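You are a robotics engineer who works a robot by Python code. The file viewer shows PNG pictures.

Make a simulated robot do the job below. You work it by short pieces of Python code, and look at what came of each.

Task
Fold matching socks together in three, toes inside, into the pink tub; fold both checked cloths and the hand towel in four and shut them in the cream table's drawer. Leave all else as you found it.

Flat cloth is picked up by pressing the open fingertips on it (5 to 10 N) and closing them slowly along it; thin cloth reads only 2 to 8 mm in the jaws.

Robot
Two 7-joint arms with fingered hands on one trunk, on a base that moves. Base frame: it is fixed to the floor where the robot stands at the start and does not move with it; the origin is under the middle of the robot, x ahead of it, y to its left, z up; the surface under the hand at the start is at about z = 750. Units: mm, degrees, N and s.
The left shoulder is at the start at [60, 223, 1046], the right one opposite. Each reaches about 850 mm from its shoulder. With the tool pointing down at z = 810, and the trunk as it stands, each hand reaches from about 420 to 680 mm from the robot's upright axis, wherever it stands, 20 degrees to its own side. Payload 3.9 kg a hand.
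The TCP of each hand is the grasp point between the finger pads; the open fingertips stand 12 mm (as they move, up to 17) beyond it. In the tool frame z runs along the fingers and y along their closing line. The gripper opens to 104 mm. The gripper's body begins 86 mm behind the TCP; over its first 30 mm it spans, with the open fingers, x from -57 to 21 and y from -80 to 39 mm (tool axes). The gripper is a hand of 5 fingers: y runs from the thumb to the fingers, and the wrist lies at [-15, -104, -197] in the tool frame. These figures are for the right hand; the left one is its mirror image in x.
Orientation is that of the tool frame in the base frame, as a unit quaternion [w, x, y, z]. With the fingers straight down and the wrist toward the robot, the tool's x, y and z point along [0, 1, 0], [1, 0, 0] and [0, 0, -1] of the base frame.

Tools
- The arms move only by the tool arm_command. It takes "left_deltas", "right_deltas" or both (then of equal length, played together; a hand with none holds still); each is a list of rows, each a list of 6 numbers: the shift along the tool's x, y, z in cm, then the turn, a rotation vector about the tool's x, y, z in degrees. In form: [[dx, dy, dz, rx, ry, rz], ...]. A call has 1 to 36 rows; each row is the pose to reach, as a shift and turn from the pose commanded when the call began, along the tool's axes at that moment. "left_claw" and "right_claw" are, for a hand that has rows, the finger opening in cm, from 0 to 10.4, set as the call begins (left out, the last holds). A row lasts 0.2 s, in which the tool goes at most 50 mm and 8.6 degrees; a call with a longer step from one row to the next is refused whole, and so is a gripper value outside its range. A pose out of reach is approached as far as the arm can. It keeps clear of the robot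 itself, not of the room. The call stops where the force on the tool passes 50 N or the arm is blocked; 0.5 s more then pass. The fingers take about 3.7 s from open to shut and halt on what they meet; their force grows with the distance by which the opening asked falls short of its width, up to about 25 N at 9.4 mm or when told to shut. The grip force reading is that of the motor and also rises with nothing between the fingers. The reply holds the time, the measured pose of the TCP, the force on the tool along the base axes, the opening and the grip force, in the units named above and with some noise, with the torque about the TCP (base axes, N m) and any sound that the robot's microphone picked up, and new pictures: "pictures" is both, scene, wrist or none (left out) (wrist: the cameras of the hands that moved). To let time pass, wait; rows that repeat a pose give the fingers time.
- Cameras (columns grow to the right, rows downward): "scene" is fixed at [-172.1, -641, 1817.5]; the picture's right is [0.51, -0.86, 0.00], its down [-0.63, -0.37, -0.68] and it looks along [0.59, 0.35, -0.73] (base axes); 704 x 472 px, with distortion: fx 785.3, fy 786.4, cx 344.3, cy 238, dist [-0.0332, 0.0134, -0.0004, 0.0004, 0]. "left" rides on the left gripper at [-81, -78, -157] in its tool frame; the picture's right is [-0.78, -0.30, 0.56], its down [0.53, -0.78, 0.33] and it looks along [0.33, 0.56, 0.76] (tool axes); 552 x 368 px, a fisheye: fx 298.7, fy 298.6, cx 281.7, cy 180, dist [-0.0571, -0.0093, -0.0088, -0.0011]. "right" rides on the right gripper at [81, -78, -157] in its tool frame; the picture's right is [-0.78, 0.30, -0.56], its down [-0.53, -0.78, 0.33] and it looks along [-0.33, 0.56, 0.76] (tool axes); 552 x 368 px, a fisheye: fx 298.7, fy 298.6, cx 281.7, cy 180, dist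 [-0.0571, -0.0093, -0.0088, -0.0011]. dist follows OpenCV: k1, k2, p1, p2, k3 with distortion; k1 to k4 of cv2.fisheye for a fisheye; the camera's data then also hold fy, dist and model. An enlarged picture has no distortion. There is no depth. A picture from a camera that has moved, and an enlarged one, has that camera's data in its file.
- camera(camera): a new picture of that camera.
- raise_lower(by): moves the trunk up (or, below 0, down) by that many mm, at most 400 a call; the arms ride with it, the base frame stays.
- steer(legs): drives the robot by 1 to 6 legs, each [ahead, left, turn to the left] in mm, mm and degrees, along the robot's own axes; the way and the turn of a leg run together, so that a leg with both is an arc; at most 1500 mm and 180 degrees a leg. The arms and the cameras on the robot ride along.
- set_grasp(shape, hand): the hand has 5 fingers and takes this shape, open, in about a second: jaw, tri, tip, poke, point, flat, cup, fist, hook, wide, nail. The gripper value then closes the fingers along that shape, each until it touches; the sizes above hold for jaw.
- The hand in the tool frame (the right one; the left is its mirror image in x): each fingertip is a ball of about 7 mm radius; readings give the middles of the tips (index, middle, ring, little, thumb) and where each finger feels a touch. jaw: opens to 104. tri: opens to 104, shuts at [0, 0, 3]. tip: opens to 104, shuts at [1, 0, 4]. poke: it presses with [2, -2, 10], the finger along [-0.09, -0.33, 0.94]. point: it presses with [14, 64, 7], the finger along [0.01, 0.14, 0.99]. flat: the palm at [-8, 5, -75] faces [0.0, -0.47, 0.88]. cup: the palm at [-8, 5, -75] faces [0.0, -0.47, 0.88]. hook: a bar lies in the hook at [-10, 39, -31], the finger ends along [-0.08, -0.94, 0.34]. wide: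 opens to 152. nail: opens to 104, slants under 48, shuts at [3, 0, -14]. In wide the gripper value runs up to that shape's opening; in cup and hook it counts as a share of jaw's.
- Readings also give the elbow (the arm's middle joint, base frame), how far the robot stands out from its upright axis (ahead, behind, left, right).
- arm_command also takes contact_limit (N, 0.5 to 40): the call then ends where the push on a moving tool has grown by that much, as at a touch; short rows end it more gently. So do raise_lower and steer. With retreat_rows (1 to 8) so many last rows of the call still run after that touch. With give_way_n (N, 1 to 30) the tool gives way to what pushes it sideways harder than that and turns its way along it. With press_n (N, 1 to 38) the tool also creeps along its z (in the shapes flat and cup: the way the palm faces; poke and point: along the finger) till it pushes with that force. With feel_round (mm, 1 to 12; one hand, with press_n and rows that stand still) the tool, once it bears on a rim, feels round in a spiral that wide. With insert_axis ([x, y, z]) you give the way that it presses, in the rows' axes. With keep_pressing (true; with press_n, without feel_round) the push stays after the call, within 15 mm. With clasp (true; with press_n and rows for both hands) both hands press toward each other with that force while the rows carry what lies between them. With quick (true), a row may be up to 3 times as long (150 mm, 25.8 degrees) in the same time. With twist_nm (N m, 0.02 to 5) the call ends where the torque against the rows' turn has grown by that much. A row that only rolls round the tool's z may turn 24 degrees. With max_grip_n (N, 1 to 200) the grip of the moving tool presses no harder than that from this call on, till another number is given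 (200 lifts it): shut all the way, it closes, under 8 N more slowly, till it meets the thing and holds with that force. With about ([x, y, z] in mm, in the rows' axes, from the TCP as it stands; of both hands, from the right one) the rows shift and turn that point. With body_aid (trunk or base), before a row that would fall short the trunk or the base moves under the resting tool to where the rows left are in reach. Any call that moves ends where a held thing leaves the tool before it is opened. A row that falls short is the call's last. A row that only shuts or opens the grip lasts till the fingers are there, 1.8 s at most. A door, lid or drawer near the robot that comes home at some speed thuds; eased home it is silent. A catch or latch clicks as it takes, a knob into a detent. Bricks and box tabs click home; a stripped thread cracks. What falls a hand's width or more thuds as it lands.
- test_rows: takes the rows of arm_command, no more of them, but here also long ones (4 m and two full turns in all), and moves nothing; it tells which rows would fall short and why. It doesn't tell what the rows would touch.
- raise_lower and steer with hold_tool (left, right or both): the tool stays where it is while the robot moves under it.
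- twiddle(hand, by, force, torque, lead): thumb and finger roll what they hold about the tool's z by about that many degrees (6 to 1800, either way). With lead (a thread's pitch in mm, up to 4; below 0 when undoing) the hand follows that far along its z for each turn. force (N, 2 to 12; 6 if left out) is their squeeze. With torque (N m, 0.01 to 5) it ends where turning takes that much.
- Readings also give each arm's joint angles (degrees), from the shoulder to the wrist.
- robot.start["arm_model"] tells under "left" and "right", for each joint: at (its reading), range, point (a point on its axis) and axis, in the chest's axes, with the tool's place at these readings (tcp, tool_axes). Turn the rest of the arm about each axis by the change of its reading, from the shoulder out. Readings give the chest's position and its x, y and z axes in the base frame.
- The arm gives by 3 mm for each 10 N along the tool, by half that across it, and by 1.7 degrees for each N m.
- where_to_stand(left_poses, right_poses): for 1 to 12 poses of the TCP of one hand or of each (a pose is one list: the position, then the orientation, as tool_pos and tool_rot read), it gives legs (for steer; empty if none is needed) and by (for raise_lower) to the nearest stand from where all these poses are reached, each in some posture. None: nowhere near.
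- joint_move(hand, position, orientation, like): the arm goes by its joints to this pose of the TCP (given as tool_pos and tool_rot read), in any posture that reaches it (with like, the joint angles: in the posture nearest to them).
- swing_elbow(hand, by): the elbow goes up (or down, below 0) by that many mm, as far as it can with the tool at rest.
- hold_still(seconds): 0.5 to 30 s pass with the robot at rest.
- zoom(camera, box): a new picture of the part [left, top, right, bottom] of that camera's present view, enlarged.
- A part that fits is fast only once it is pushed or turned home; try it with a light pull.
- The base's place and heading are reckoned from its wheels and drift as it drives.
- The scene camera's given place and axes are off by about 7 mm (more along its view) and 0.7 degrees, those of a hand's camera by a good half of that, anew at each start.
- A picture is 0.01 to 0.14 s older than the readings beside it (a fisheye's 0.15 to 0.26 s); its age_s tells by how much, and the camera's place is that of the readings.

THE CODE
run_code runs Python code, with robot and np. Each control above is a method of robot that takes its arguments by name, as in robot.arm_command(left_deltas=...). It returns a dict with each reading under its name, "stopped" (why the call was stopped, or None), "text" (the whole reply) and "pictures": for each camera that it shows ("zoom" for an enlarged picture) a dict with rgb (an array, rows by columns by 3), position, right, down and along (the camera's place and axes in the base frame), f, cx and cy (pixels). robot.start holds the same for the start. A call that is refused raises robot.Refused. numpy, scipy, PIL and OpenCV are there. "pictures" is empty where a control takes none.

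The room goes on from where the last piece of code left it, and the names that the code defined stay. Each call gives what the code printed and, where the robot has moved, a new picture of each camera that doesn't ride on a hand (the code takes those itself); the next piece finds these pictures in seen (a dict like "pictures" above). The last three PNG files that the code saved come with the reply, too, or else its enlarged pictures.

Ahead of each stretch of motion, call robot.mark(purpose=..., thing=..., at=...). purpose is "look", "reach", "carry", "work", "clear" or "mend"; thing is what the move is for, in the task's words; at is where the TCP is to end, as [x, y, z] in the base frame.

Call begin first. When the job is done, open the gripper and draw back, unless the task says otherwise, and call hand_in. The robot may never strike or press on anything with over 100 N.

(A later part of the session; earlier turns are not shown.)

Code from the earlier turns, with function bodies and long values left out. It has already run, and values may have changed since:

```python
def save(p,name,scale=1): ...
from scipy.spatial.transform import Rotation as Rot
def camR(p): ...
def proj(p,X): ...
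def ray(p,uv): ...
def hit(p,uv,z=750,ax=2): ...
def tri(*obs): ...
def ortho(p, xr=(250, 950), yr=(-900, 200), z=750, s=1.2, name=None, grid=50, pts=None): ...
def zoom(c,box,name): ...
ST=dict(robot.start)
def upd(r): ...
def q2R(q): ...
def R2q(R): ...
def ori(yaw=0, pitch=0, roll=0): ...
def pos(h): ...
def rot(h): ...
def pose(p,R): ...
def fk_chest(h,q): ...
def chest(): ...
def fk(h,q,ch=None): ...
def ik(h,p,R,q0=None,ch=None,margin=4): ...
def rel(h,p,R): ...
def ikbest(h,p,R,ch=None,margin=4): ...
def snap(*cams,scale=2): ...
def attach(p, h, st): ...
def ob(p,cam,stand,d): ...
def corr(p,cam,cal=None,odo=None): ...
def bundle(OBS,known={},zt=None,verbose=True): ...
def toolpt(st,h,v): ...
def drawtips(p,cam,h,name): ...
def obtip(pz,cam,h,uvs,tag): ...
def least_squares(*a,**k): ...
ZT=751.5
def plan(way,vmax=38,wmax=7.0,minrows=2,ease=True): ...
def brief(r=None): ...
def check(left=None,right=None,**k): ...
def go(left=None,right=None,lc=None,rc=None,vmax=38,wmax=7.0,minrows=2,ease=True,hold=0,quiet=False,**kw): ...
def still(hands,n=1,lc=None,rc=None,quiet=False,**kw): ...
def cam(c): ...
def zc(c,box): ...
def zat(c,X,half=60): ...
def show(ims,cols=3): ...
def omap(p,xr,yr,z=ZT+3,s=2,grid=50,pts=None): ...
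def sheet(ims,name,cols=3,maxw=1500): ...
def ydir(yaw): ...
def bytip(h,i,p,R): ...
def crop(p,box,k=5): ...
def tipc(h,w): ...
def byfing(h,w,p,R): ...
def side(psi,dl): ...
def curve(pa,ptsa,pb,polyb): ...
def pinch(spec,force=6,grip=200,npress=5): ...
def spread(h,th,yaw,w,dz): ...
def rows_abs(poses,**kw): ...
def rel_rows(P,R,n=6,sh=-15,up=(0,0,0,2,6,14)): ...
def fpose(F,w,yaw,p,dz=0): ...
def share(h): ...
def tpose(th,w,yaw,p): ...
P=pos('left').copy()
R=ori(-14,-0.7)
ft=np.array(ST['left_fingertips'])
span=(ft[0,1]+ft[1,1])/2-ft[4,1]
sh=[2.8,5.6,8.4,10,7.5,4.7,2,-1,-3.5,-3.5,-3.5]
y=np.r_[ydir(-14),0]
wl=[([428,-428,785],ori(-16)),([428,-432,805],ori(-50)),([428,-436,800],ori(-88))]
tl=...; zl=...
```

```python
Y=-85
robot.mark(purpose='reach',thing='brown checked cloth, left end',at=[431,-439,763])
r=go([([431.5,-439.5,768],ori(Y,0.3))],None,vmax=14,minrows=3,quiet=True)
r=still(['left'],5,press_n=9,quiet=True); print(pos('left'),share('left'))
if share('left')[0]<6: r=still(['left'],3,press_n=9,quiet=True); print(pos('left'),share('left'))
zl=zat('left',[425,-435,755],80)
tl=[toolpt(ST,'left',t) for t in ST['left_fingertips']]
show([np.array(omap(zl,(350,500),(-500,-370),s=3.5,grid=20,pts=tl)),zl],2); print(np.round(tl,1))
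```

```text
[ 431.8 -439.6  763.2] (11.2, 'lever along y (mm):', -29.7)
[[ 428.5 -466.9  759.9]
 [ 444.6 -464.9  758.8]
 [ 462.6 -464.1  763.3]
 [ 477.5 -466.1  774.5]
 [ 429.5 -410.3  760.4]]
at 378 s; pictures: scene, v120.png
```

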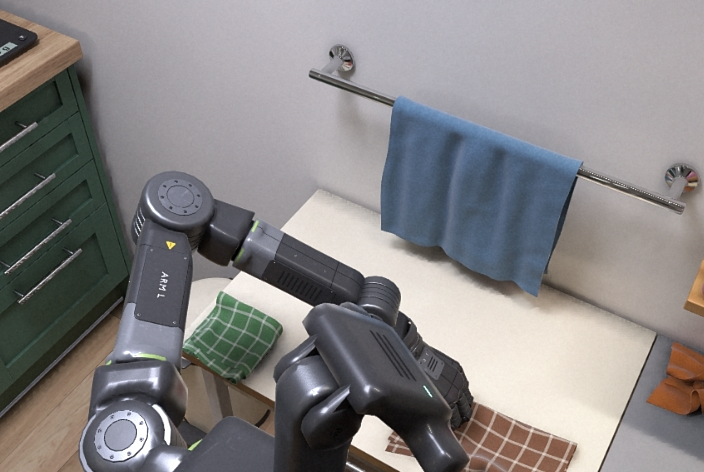

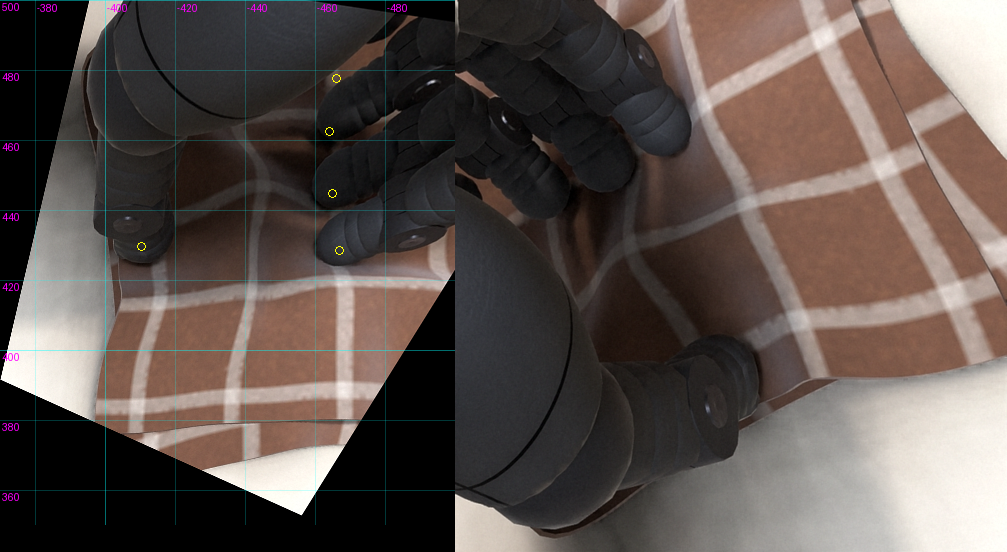

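```python
P=pos('left').copy()
r=upd(robot.arm_command(left_deltas=[rel('left',P+[0,0,-0.5],ori(Y,-1.3))]*2,press_n=9)); print(pos('left'),share('left'))
n=10
r=upd(robot.arm_command(left_deltas=[[0,1.9*min(1,(i+1)/7),0,0,0,0] for i in range(n)],left_claw=0,press_n=9,max_grip_n=14)); brief(r); print(ST['left_fingertips'])
zl0=zat('left',[430,-455,760],80)
P=pos('left').copy()
robot.mark(purpose='work',thing='brown checked cloth: second fold',at=[float(P[0]),float(P[1]-8),790])
r=go([([P[0],P[1]-2,778],ori(Y,-2)),([P[0]+1,P[1]-8,790],ori(Y,-5))],None,vmax=12)
zl=zat('left',[425,-450,770],100); z1=zc('scene',[380,370,540,472])
show([zl0,zl,z1],3)
```

```text
[ 431.9 -440.3  763.1] (8.1, 'lever along y (mm):', 13.6)
left [ 434.1 -458.4  763.4] yaw/pitch/roll [-84.7  -1.2   0.3] F [0.2, 2.3, 8.9] w 0.0 g 14.3 elb [362.0, -91.0, 1088.0]
right [ 389.3 -840.2  890.8] yaw/pitch/roll [ 5.1  0.4 -0.1] F [-0.1, -0.2, 0.1] w 33.0 g 0.1 elb [26.0, -1007.0, 1024.0]
  > left_mean force: [-0.6, 2.28, 8.63]
  > right_mean force: [-0.28, -0.1, 0.15]
  > left joints allow a turn about the tool's z of: [170.0, 0.0]
[[-9.4, 1.8, 4.2], [10.8, 3.1, 3.8], [28.3, 0.0, 0.1], [43.4, 0.0, -11.7], [1.0, -12.3, 3.8]]
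left [ 434.2 -465.8  785.9] yaw/pitch/roll [-85.1  -4.9  -0.2] F [0.2, 0.4, 0.0] w 0.0 g 13.7 elb [366.0, -105.0, 1105.0]
right [ 389.8 -840.2  890.7] yaw/pitch/roll [ 5.1  0.4 -0.1] F [-0.2, -0.1, 0.2] w 33.0 g 0.1 elb [26.0, -1007.0, 1024.0]
  > left joints allow a turn about the tool's z of: [170.0, -10.0]
at 383 s; pictures: scene, v121.png
```

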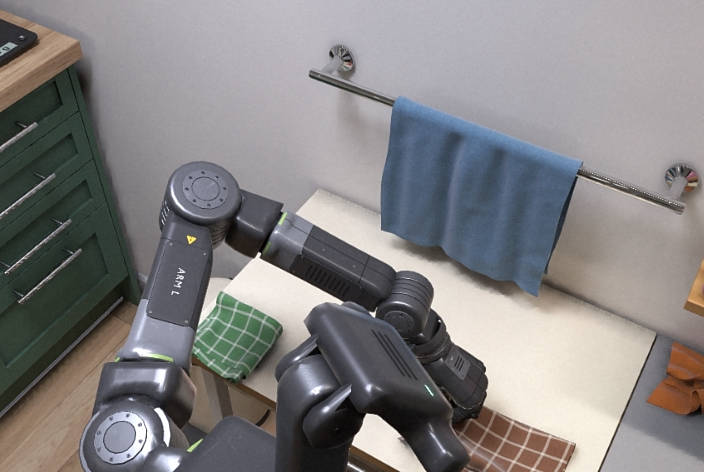

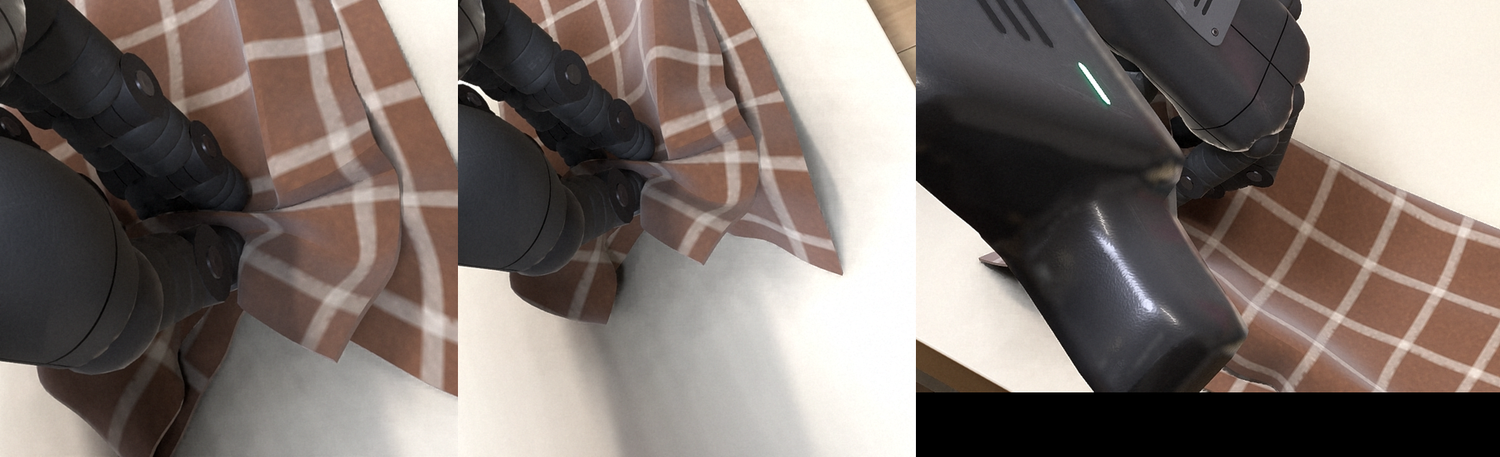

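```python
def on(y): return 434.2+(-465.8-y)*0.09
path=[(-488,820,-12),(-525,842,-20),(-562,830,-29),(-586,802,-36),(-593,782,-40)]
wl=[([on(y),y,z],ori(Y,p)) for y,z,p in path]
if check(wl,None,vmax=18):
    robot.mark(purpose='work',thing='brown checked cloth: second fold',at=[446,-593,782])
    r=go(wl,None,vmax=18)
    pl=cam('left'); zl=zat('left',[440,-590,765],130); zr=zat('right',[440,-590,765],75); z1=zc('scene',[460,370,620,472])
    show([zl,zr,z1,np.array(omap(pl,(340,540),(-700,-480),s=2.4,grid=20))],2)
```

```text
13 rows: every row is in reach
left [ 446.3 -593.6  782.4] yaw/pitch/roll [-84.7 -39.5   0.2] F [-0.1, 1.3, 0.4] w 0.0 g 13.5 elb [378.0, -350.0, 1061.9]
right [ 389.7 -840.2  890.6] yaw/pitch/roll [ 5.1  0.4 -0.3] F [-0.2, 0.1, 0.1] w 33.0 g 0.0 elb [27.0, -1007.0, 1025.0]
  > left joints allow a turn about the tool's z of: [20.0, -40.0]
at 386 s; pictures: scene, v122.png
```

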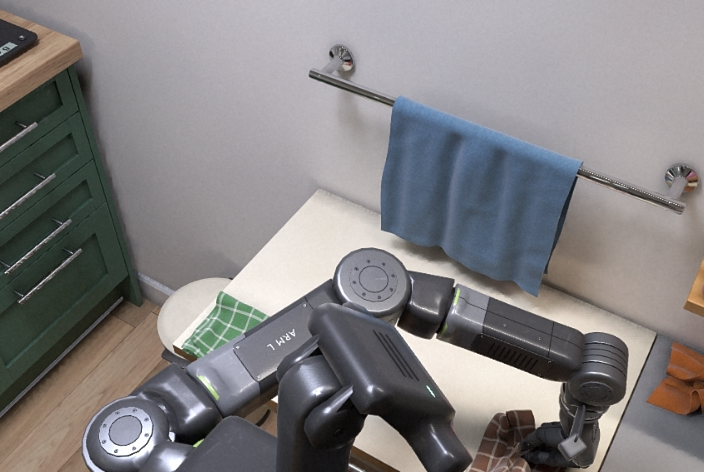

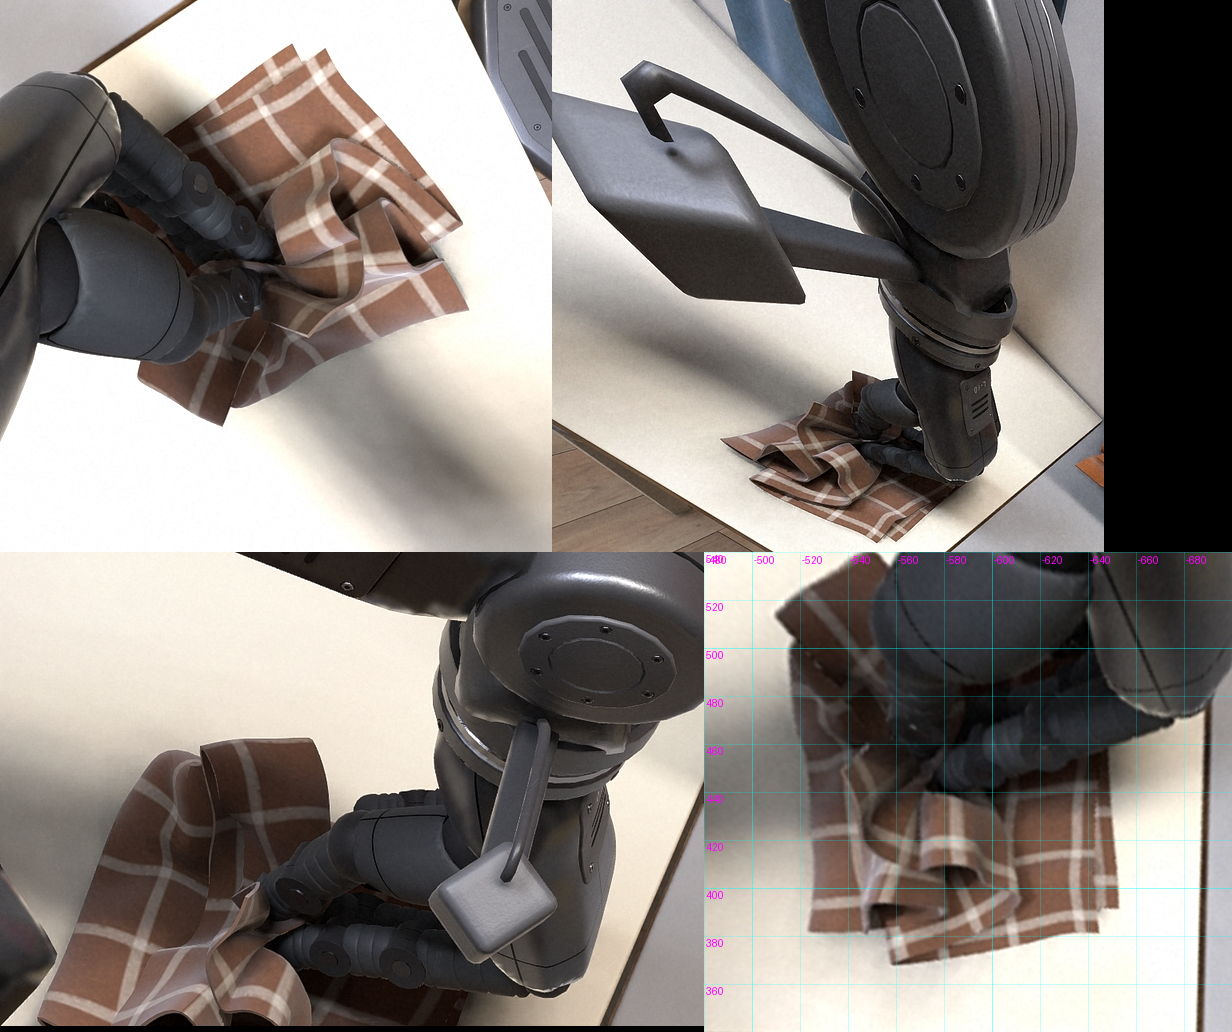

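```python
wl=[([444,-588,830],ori(Y,-28)),([432,-590,905],ori(-72,-10)),([405,-598,965],ori(-42,0)),([388,-603,980],ori(-12,0))]
if check(wl,None,vmax=28):
    robot.mark(purpose='mend',thing='brown checked cloth: second fold',at=[388,-603,980])
    r=go(wl,None,vmax=28,hold=2)
    pl=cam('left'); pr=cam('right'); z1=zc('scene',[440,310,680,472]); zl=zat('left',[388,-603,900],110)
    show([zl,pr,z1],2)
```

```text
16 rows: every row is in reach
left [ 388.  -603.2  980.4] yaw/pitch/roll [-12.1  -0.1   0.1] F [0.0, 0.4, -0.2] w 0.0 g 13.7 elb [348.0, -270.0, 1220.0]
right [ 389.5 -840.3  890.6] yaw/pitch/roll [ 5.1  0.4 -0.3] F [-0.4, 0.0, 0.1] w 33.0 g 0.0 elb [27.0, -1007.0, 1025.0]
  > left_mean force: [-0.02, 0.43, -0.02]
  > right_mean force: [-0.46, 0.05, 0.11]
  > left joints allow a turn about the tool's z of: [180.0, -40.0]
at 390 s; pictures: scene, v123.png
```

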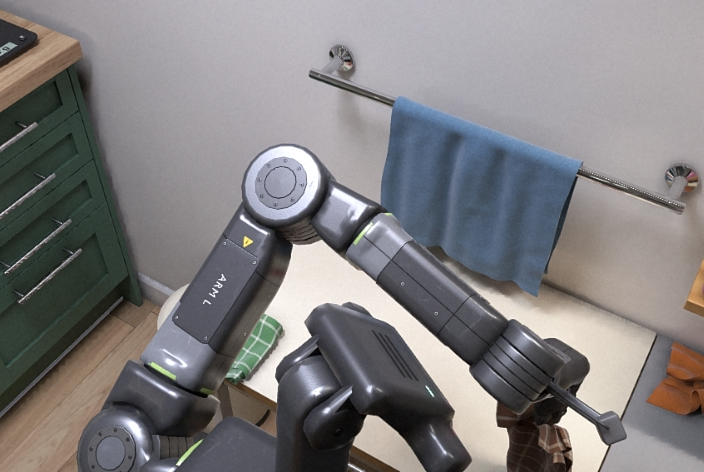

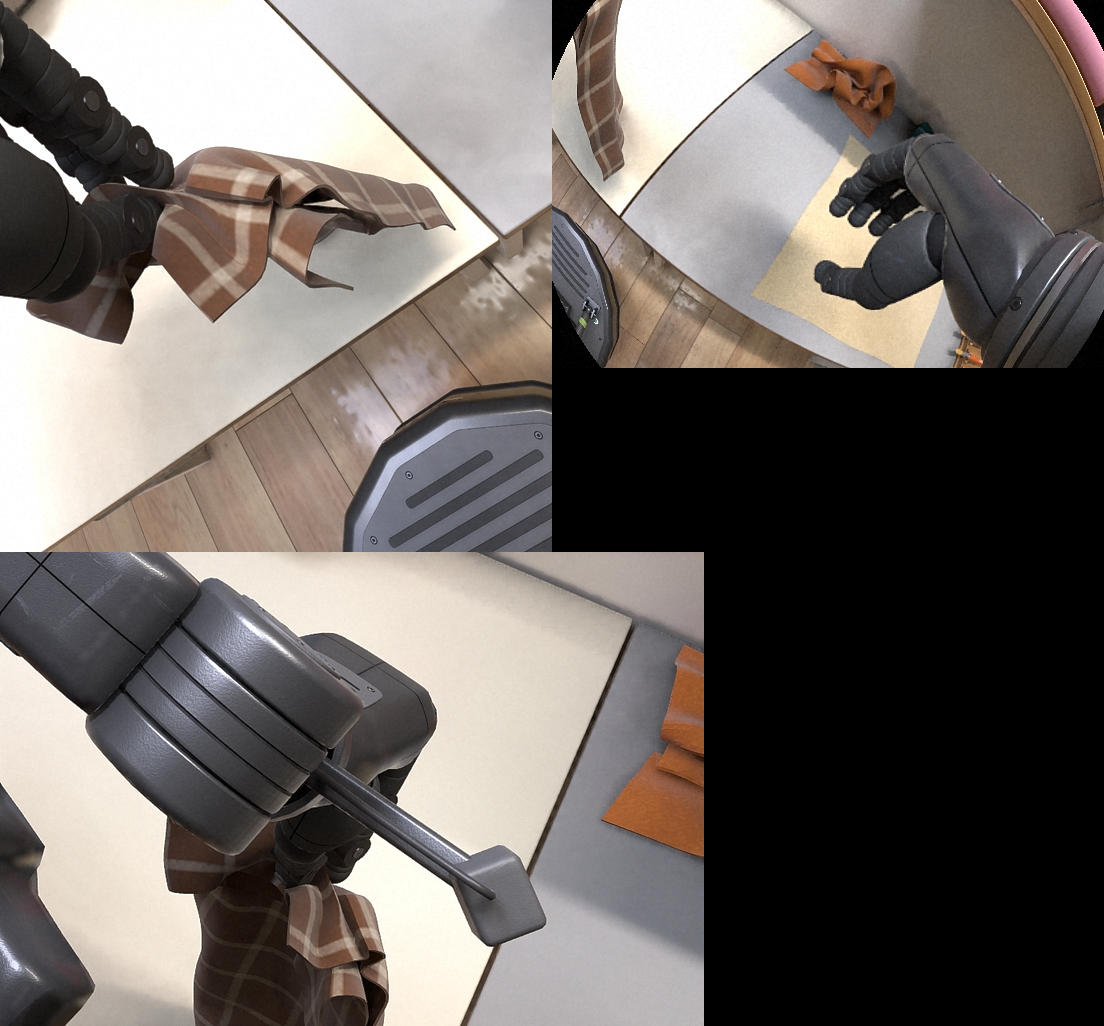

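```python
zr=zc('right',[0,0,130,200]); zl=zc('left',[270,210,420,330])
show([zr,zl],2)
print(tri((pl,(409,246)),(pr,(53,180))))
print(proj(pl,np.array([388,-660,780.])),proj(pr,np.array([388,-660,780.])),proj(pr,np.array([400,-545,780.])))
```

```text
(array([ 361.5, -652.9,  770.8]), [15.1, 15.1])
[408.11685206 233.06541625] [ 79.56973445 147.60066864] [31.52135334 80.70909483]
at 391 s; pictures: v124.png
```

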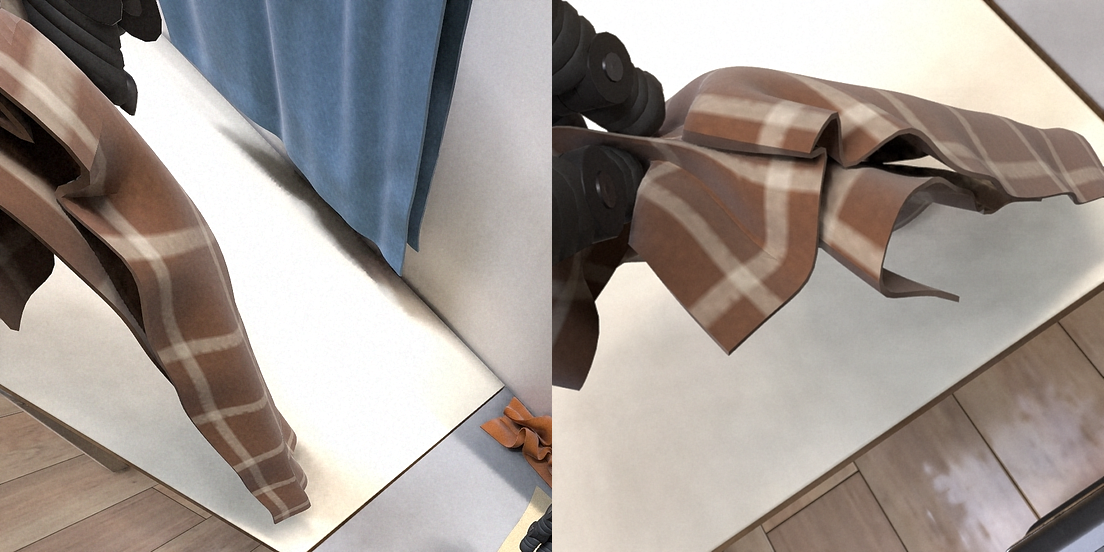

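```python
path=[(402,960,-10),(442,917,-8),(495,872,-6),(552,838,-5)]
wl=[([x,-602,z],ori(yw)) for x,z,yw in path]
if check(wl,None,vmax=20):
    robot.mark(purpose='work',thing='brown checked cloth: second fold',at=[552,-602,838])
    r=go(wl,None,vmax=20)
    pl=cam('left'); pr=cam('right'); z1=zc('scene',[460,330,660,472]); zl=zc('left',[250,170,552,368]); zr=zc('right',[20,0,200,180])
    show([zl,zr,z1,np.array(omap(pl,(330,600),(-720,-490),s=2,grid=50))],2)
```

```text
13 rows: every row is in reach
left [ 552.  -602.4  837.3] yaw/pitch/roll [-5.2 -0.2 -0. ] F [-0.3, 0.1, 0.0] w 0.0 g 14.4 elb [397.0, -277.0, 1054.0]
right [ 389.8 -840.3  890.5] yaw/pitch/roll [ 5.1  0.4 -0.3] F [-0.3, 0.2, 0.2] w 33.0 g 0.0 elb [27.0, -1007.0, 1024.0]
  > left joints allow a turn about the tool's z of: [120.0, -50.0]
at 394 s; pictures: scene, v125.png
```

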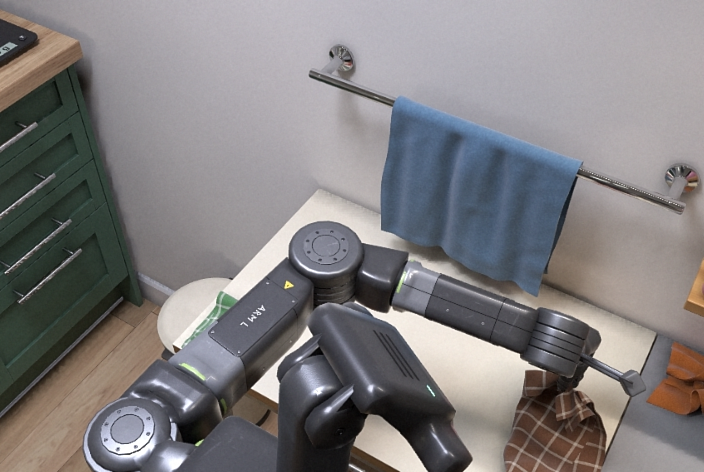

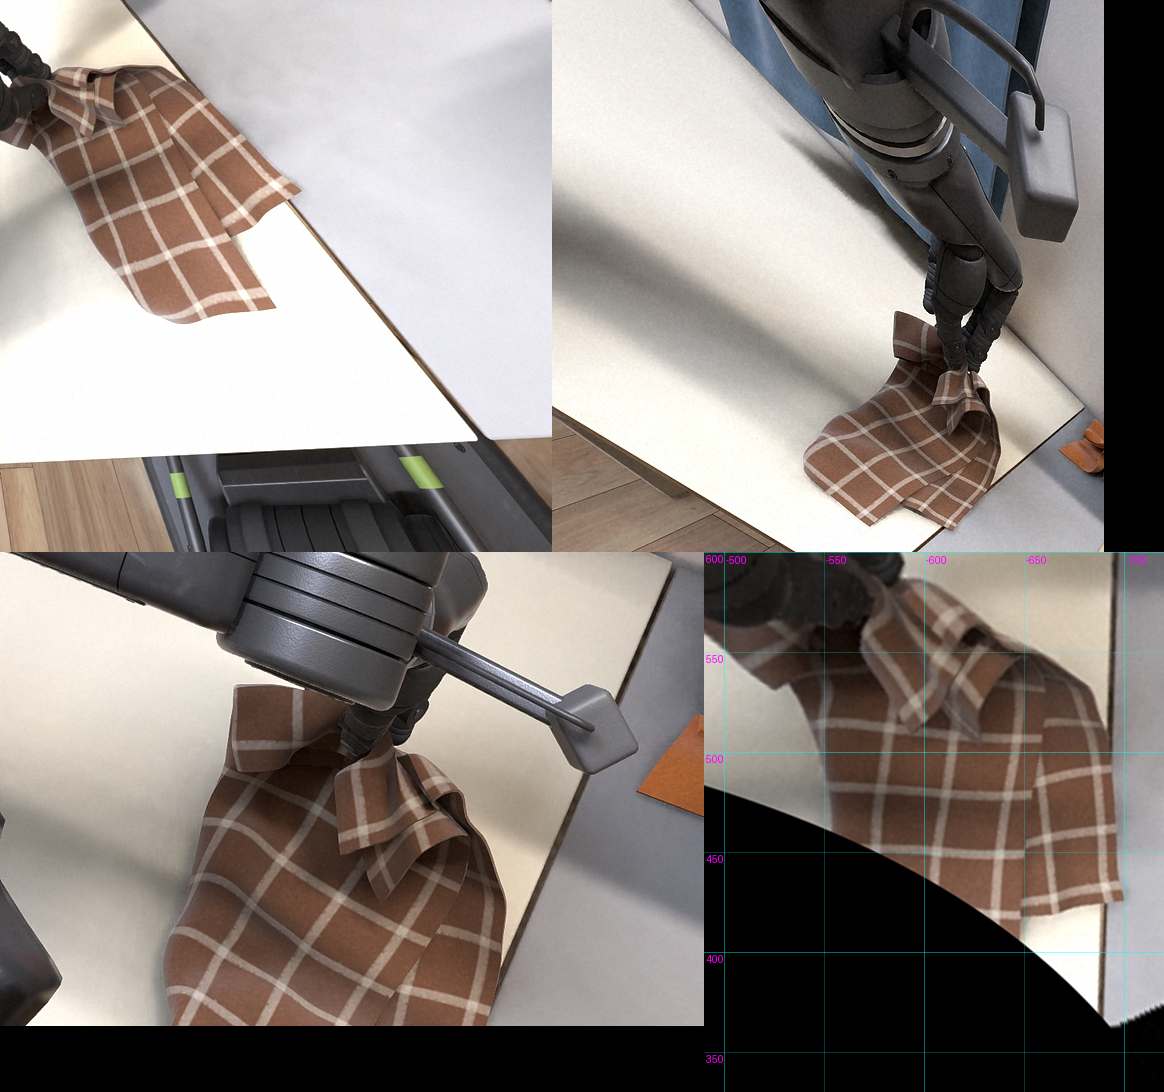

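```python
print('C1',hit(zl,(275,307),ZT+2).round(),'C2',hit(zl,(302,192),ZT+2).round(),'fold end',hit(zl,(160,318),ZT+8).round(),'cross',hit(zl,(229,237),ZT+3).round())
show([np.array(omap(zl,(340,600),(-720,-490),s=2.4,grid=20)),np.array(omap(zr,(340,600),(-720,-490),s=2.4,grid=20))],2)
```

```text
C1 [ 385. -647.  754.] C2 [ 425. -700.  754.] fold end [ 395. -581.  760.] cross [ 418. -648.  754.]
at 394 s; pictures: v126.png
```

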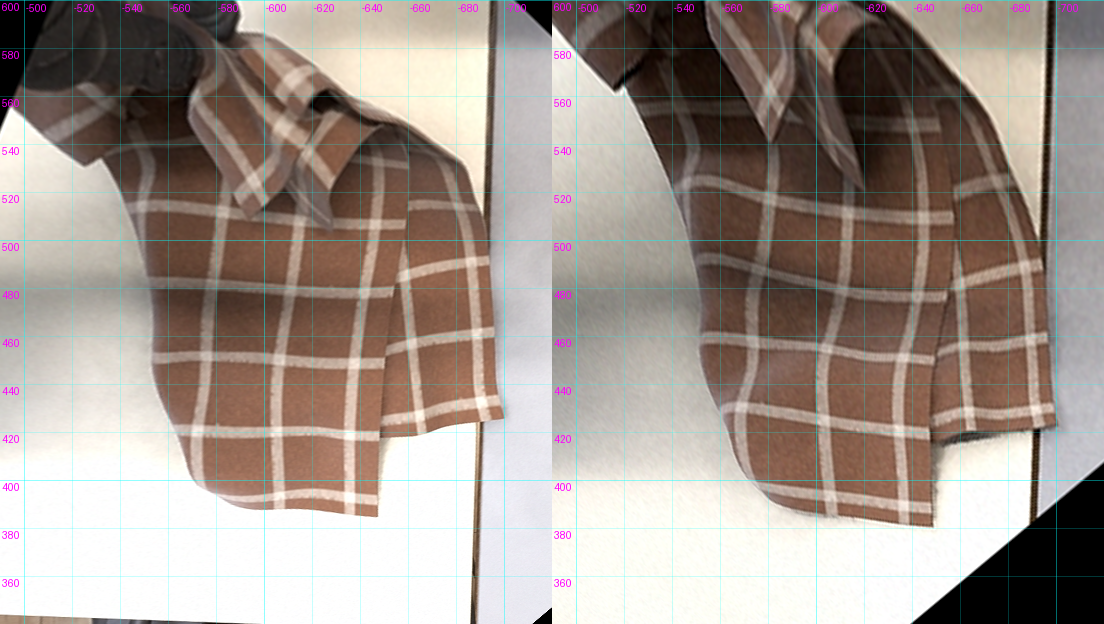

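```python
robot.mark(purpose='mend',thing='brown checked cloth: open it again',at=[584,-592,782])
r=go([([575,-596,805],ori(-5)),([584,-592,782],ori(-5))],None,vmax=22,quiet=True)
P=pos('left').copy(); R=rot('left')
r=rows_abs({'left':[(P+R.apply([0,-2.2*(i+1),0])+[0,0,[0,0,1,4,12][i]],R) for i in range(5)]},left_claw=2.6)
wl=[([555,-596,835],ori(-14)),([470,-615,840],ori(-55)),([399,-631,792],ori(-92))]
if check(wl,None):
    robot.mark(purpose='reach',thing='brown checked cloth, upper near corner',at=[399,-631,792])
    r=go(wl,None)
    pl=cam('left'); zl=zat('left',[400,-635,755],75); zr=zc('right',[20,0,200,200]); z1=zc('scene',[460,330,660,472])
    tl=[toolpt(ST,'left',t) for t in ST['left_fingertips']]
    show([np.array(omap(zl,(340,480),(-710,-560),s=3.6,grid=20,pts=tl)),zr,z1],2); print(np.round(tl))
```

```text
left [ 573.  -590.5  795.4] yaw/pitch/roll [-5.2 -0.   0. ] F [-0.2, 0.2, 0.1] w 27.8 g 0.1 elb [395.0, -270.0, 1012.0]
right [ 389.8 -840.4  890.4] yaw/pitch/roll [ 5.1  0.4 -0.1] F [-0.2, 0.2, 0.2] w 33.0 g 0.1 elb [26.0, -1007.0, 1025.0]
  > left joints allow a turn about the tool's z of: [110.0, -50.0]
15 rows: every row is in reach
left [ 398.9 -631.9  791.3] yaw/pitch/roll [-91.8  -0.2   0.2] F [-0.1, 0.1, 0.4] w 27.8 g 0.1 elb [393.0, -224.0, 990.0]
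right [ 389.7 -840.4  890.5] yaw/pitch/roll [ 5.1  0.4 -0.1] F [-0.4, 0.1, 0.2] w 33.0 g 0.0 elb [26.0, -1007.0, 1025.0]
  > left joints allow a turn about the tool's z of: [90.0, -130.0]
[[ 392. -651.  787.]
 [ 409. -652.  787.]
 [ 426. -654.  791.]
 [ 442. -656.  803.]
 [ 399. -610.  788.]]
at 401 s; pictures: scene, v127.png
```

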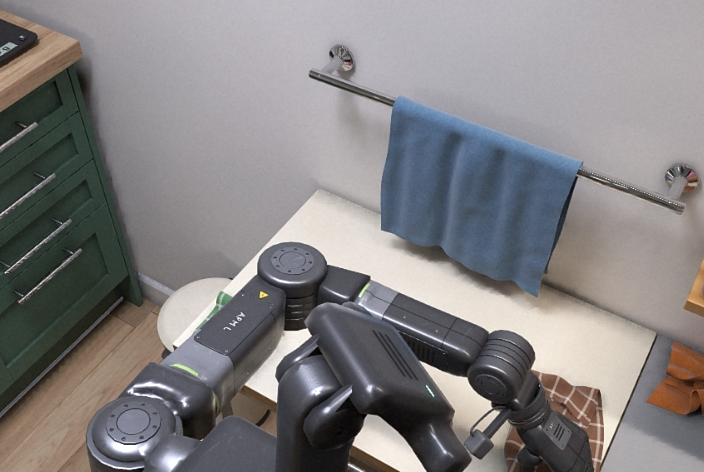

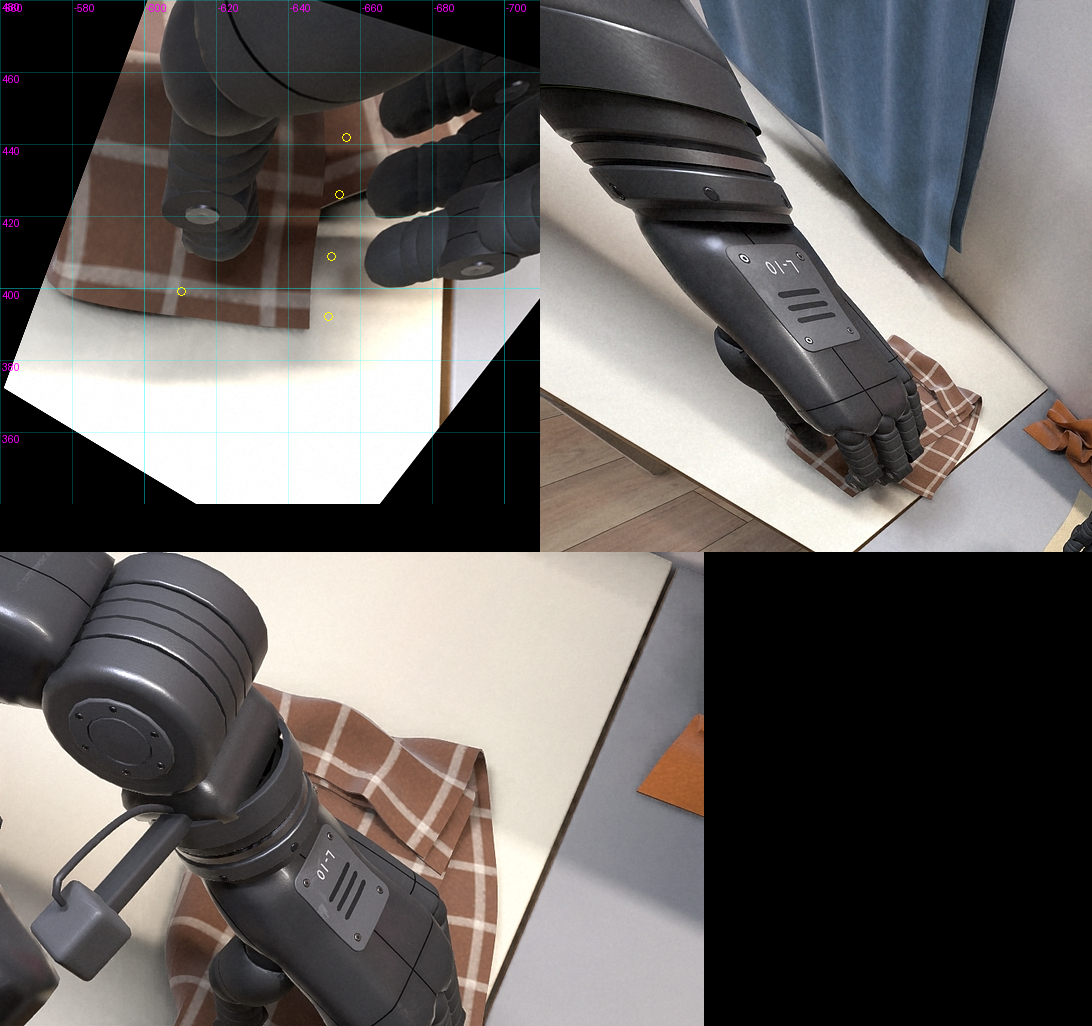

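```python
def seat(h,force=8,tol=0.75,n=5):
    r=still([h],n,press_n=force,quiet=True)
    if ST[h+'_wrist_force'][2]<force*.55: r=still([h],3,press_n=force,quiet=True)
    Fz,_,lev=share(h); half=ST[h+'_grip_width']/2+7
    print(h,pos(h),'F',Fz,'lever',lev,'of',half)
    return lev/half
def shut(h,shift,force=8,grip=14,dp=0):
    w=ST[h+'_grip_width']; m=max(1,int(round(w/5.6))); n=int(np.ceil(w/5.6))+2
    P=pos(h).copy(); R=rot(h); R2=R*Rot.from_rotvec([-dp,0,0],degrees=True) if False else R
    r=upd(robot.arm_command(**{h+'_deltas':[[0,shift/10*min(1,(i+1)/m),0,dp,0,0] for i in range(n)],h+'_claw':0},press_n=force,max_grip_n=grip)); brief(r); print(ST[h+'_fingertips']); return r
print(rel('left',pos('left'),ori(-91.8,1.8)))
robot.mark(purpose='reach',thing='brown checked cloth, upper near corner',at=[404,-625,763])
r=go([([404,-625,768],ori(-92,-0.8))],None,vmax=14,minrows=3,quiet=True)
q=seat('left',8)
```

```text
[0.0, 0.0, 0.0, -2.0327219174042646, -0.22498616471741908, -0.03684862298429803]
left [ 404.  -626.3  762. ] F 6.9 lever 20.3 of 18.35
at 403 s; pictures: scene
```

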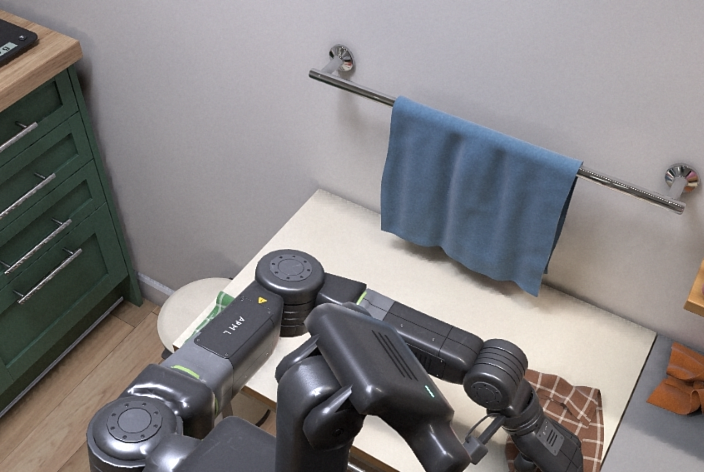

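```python
r=shut('left',-11,force=8,dp=-1.6)
P=pos('left').copy()
robot.mark(purpose='mend',thing='brown checked cloth: open it again',at=[404,-595,805])
r=go([([P[0],P[1]+3,780],ori(-92,2)),([P[0],P[1]+20,805],ori(-90,5))],None,vmax=14)
zl=zat('left',[404,-600,785],75); zr=zc('right',[20,30,170,200])
show([zl,zr],2)
```

```text
left [ 404.2 -615.4  761.2] yaw/pitch/roll [-91.8   1.3  -0.2] F [-0.7, -0.2, 9.7] w 9.6 g 13.4 elb [388.0, -204.0, 971.0]
right [ 389.1 -840.2  890.8] yaw/pitch/roll [ 5.1  0.4 -0.3] F [-0.3, 0.0, 0.1] w 33.0 g 0.1 elb [26.0, -1007.0, 1025.0]
  > left_mean force: [-0.33, -1.35, 8.38]
  > right_mean force: [-0.29, 0.06, 0.14]
  > left joints allow a turn about the tool's z of: [100.0, -140.0]
[[-4.5, 11.5, 3.0], [11.2, 8.8, 1.9], [28.6, 7.4, 0.2], [42.2, 10.2, -12.2], [-1.0, -2.4, 0.2]]
left [ 405.1 -594.3  799.9] yaw/pitch/roll [-90.1   4.5   0. ] F [-0.2, 0.0, 0.3] w 8.6 g 14.2 elb [386.0, -171.0, 983.0]
right [ 389.8 -840.4  890.5] yaw/pitch/roll [ 5.1  0.4 -0.1] F [-0.2, 0.2, 0.2] w 33.0 g 0.2 elb [26.0, -1007.0, 1025.0]
  > left joints allow a turn about the tool's z of: [160.0, -160.0]
at 407 s; pictures: scene, v128.png
```

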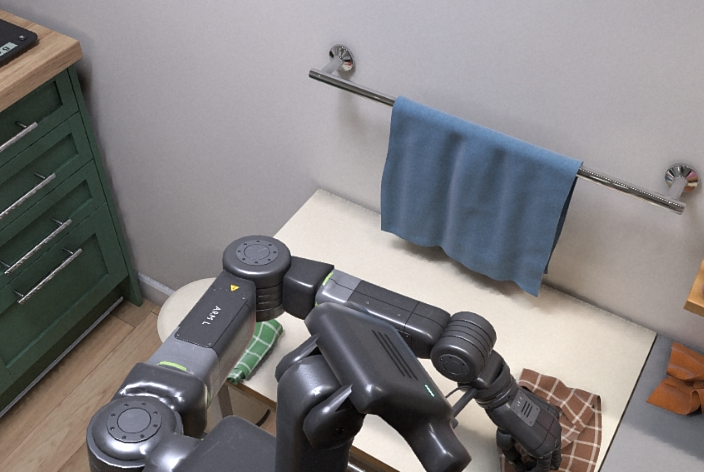

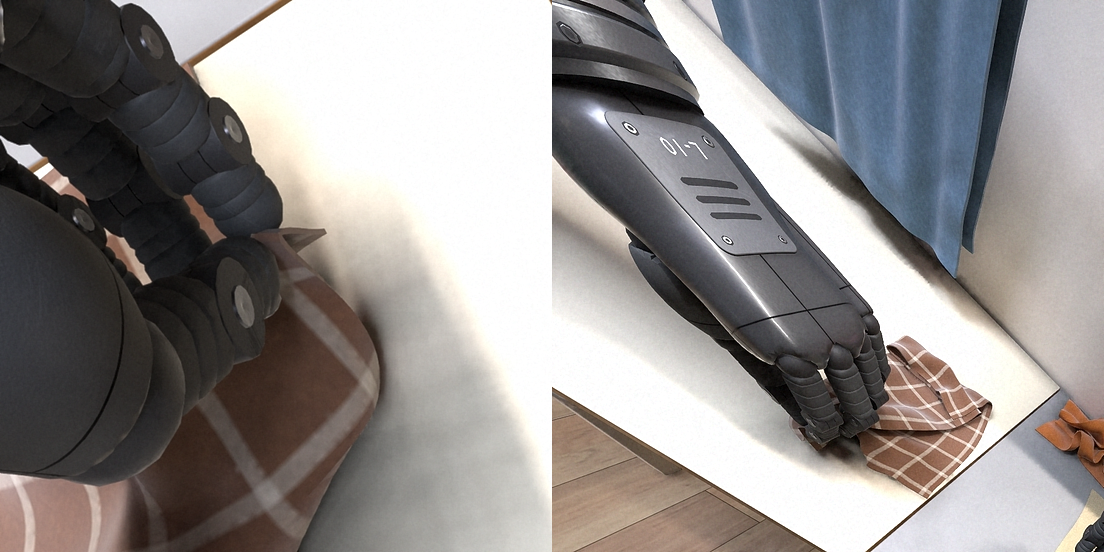

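```python
wl=[([408,-555,840],ori(-80,4)),([412,-490,845],ori(-62,2)),([416,-430,812],ori(-42,0)),([418,-405,800],ori(-30,0))]
if check(wl,None,vmax=24):
    robot.mark(purpose='mend',thing='brown checked cloth: open it again',at=[418,-405,800])
    r=go(wl,None,vmax=24)
    pl=cam('left'); zl=zat('left',[418,-410,785],75); zr=zc('right',[0,0,190,200]); z1=zc('scene',[430,330,660,472])
    show([pl,zl,zr,z1],2)
```

```text
12 rows: every row is in reach
left [ 416.9 -404.9  798.8] yaw/pitch/roll [-30.1   0.1  -0.2] F [0.0, 0.1, 0.1] w 8.6 g 13.4 elb [323.0, -34.0, 990.0]
right [ 389.5 -840.4  890.5] yaw/pitch/roll [ 5.1  0.4 -0.1] F [-0.3, 0.1, 0.2] w 33.0 g 0.0 elb [26.0, -1007.0, 1024.0]
  > left joints allow a turn about the tool's z of: [230.0, -100.0]
at 411 s; pictures: scene, v129.png
```

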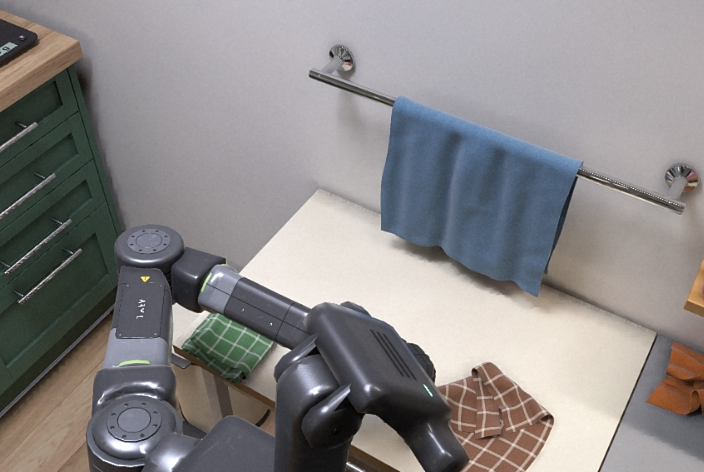

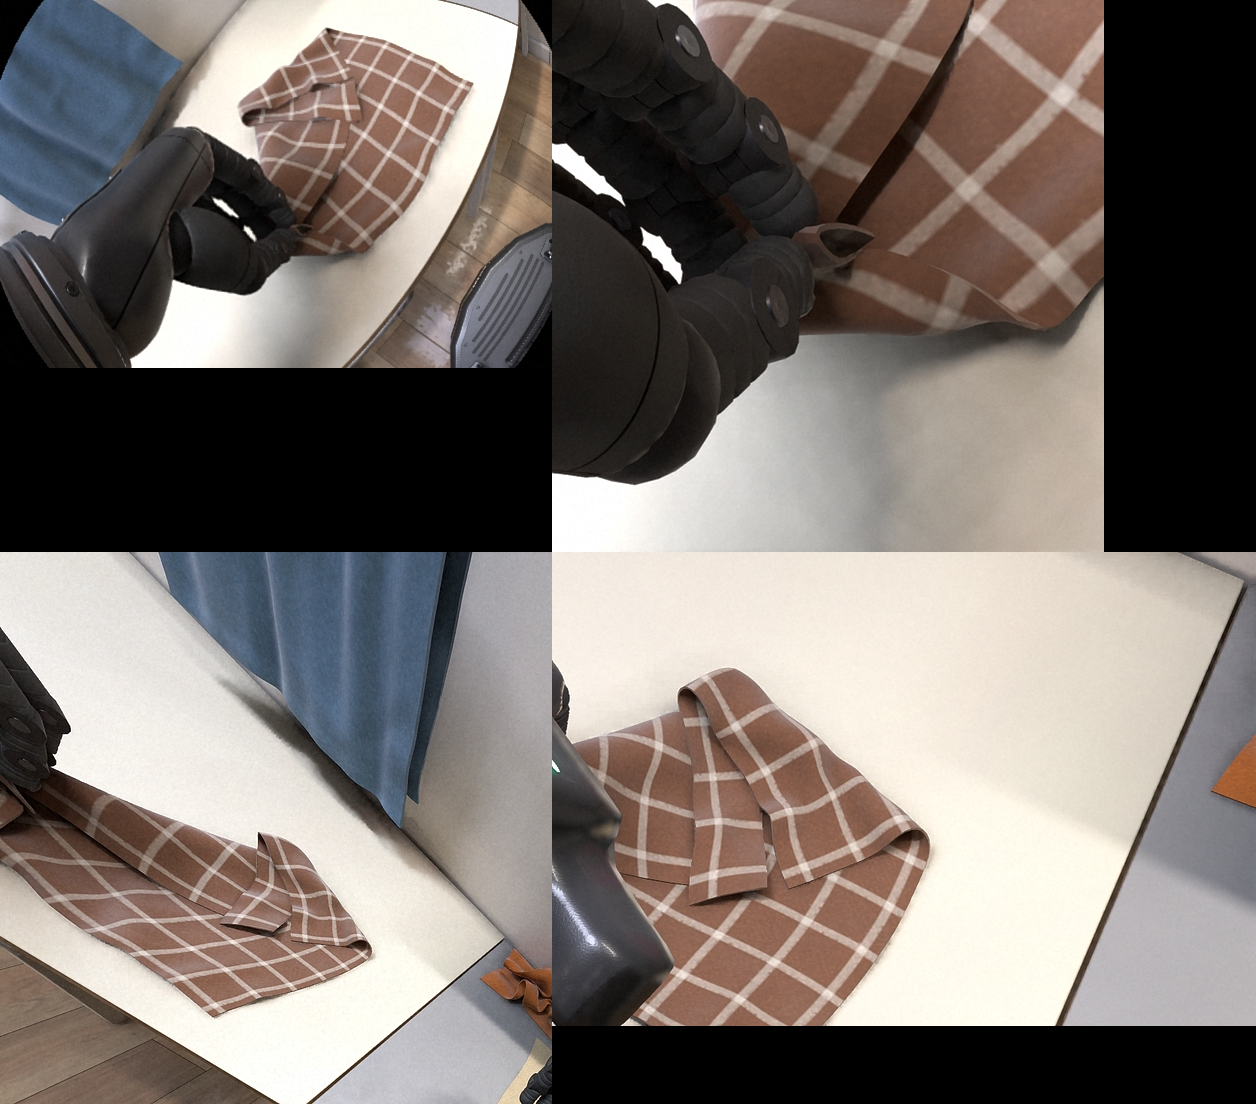

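```python
c2a=hit(pl,(472,83),ZT+2); c2b=hit(zr,(216,465),ZT+2); print(c2a,c2b, hit(pl,(428,54),ZT+2), hit(pl,(446,137),ZT+2))
C=(c2a+c2b)/2
Yr=45; T=C[:2]+(10+18)*ydir(Yr)
wr=[([400,-720,850],ori(22)),([T[0],T[1],788],ori(Yr))]
if check(None,wr):
    robot.mark(purpose='reach',thing='brown checked cloth, right corner',at=[float(T[0]),float(T[1]),788])
    r=go(None,wr,rc=2.3)
    zr=zat('right',[C[0]+15,C[1]+15,755],70)
    tr=[toolpt(ST,'right',t) for t in ST['right_fingertips']]
    show([np.array(omap(zr,(C[0]-30,C[0]+80),(C[1]-30,C[1]+80),s=5,grid=20,pts=tr)),cam('right')],2); print(np.round(tr))
```

```text
[ 365.71981737 -581.31272446  753.5       ] [ 366.68914967 -586.42083517  753.5       ] [ 414.36705241 -597.69779247  753.5       ] [ 369.41733613 -525.21928894  753.5       ]
10 rows: every row is in reach
left [ 417.2 -404.4  798.7] yaw/pitch/roll [-30.2   0.2  -0.3] F [0.0, 0.2, 0.0] w 8.6 g 13.4 elb [324.0, -34.0, 989.0]
right [ 386.5 -563.5  787.4] yaw/pitch/roll [44.6 -0.  -0.3] F [-0.2, 0.1, 0.3] w 22.1 g 0.0 elb [274.0, -937.0, 1059.0]
  > right joints allow a turn about the tool's z of: [110.0, -220.0]
[[ 396. -545.  783.]
 [ 407. -558.  784.]
 [ 419. -570.  787.]
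 [ 432. -579.  799.]
 [ 374. -577.  784.]]
at 413 s; pictures: scene, v130.png
```

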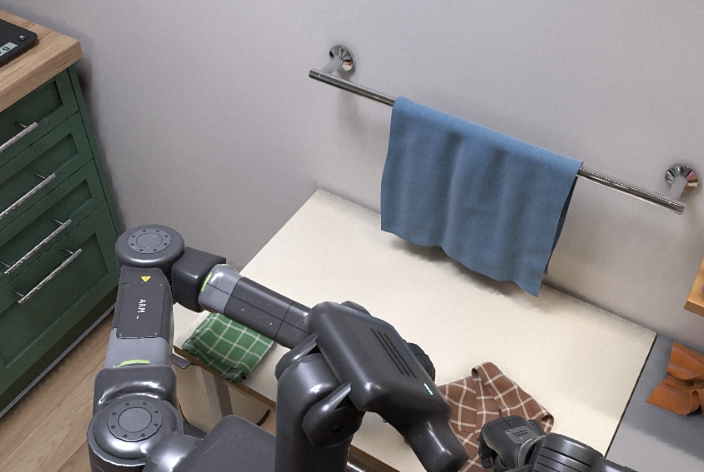

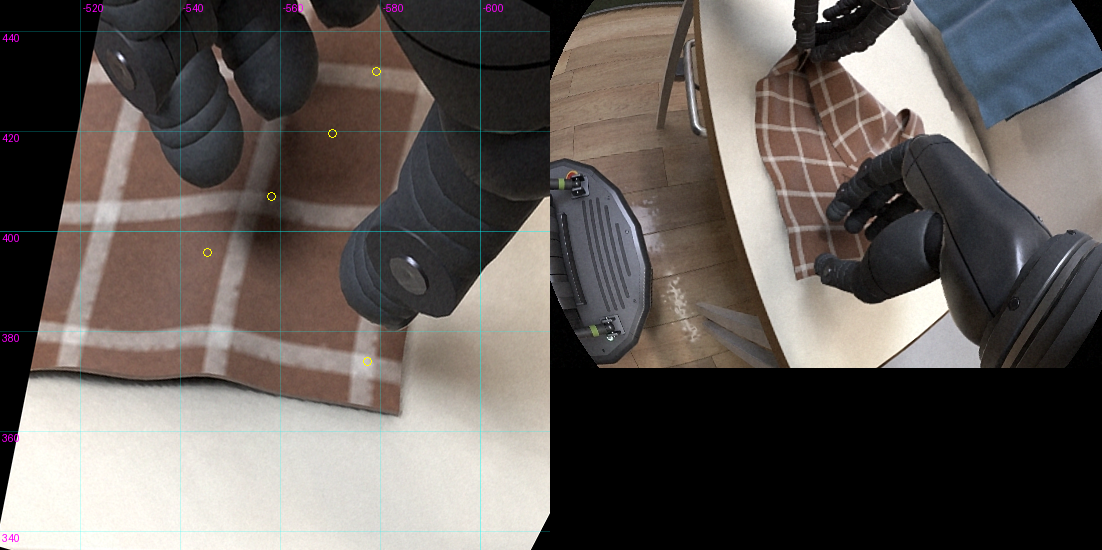

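```python
robot.mark(purpose='reach',thing='brown checked cloth, right corner',at=[386,-563,763])
r=go(None,[([386.5,-563.5,768],ori(44,0.3))],vmax=12,minrows=3,quiet=True)
q=seat('right',7)
dp=-1.5 if q>0.7 else (1.3 if q<-0.7 else 0)
r=shut('right',6,force=7,dp=dp)
show([zat('right',pos('right'),75),zat('left',pos('right'),60)],2)
```

```text
right [ 386.5 -563.1  762.7] F 7.6 lever -20.4 of 19.5
left [ 417.1 -404.1  798.6] yaw/pitch/roll [-30.2   0.2  -0.3] F [-0.2, 0.2, 0.3] w 8.6 g 14.1 elb [324.0, -34.0, 989.0]
right [ 390.5 -558.2  762.4] yaw/pitch/roll [44.6 -0.7  0.3] F [-1.4, 0.2, 5.5] w 0.0 g 14.1 elb [284.0, -930.0, 1044.0]
  > left_mean force: [-0.19, 0.24, 0.2]
  > right_mean force: [-1.22, -0.34, 6.71]
  > right joints allow a turn about the tool's z of: [110.0, -30.0]
[[4.1, 3.0, 3.9], [-10.8, 2.2, 4.2], [-27.6, 0.3, -0.1], [-43.2, 1.8, -12.1], [-1.4, -3.6, 2.0]]
at 418 s; pictures: scene, v131.png
```

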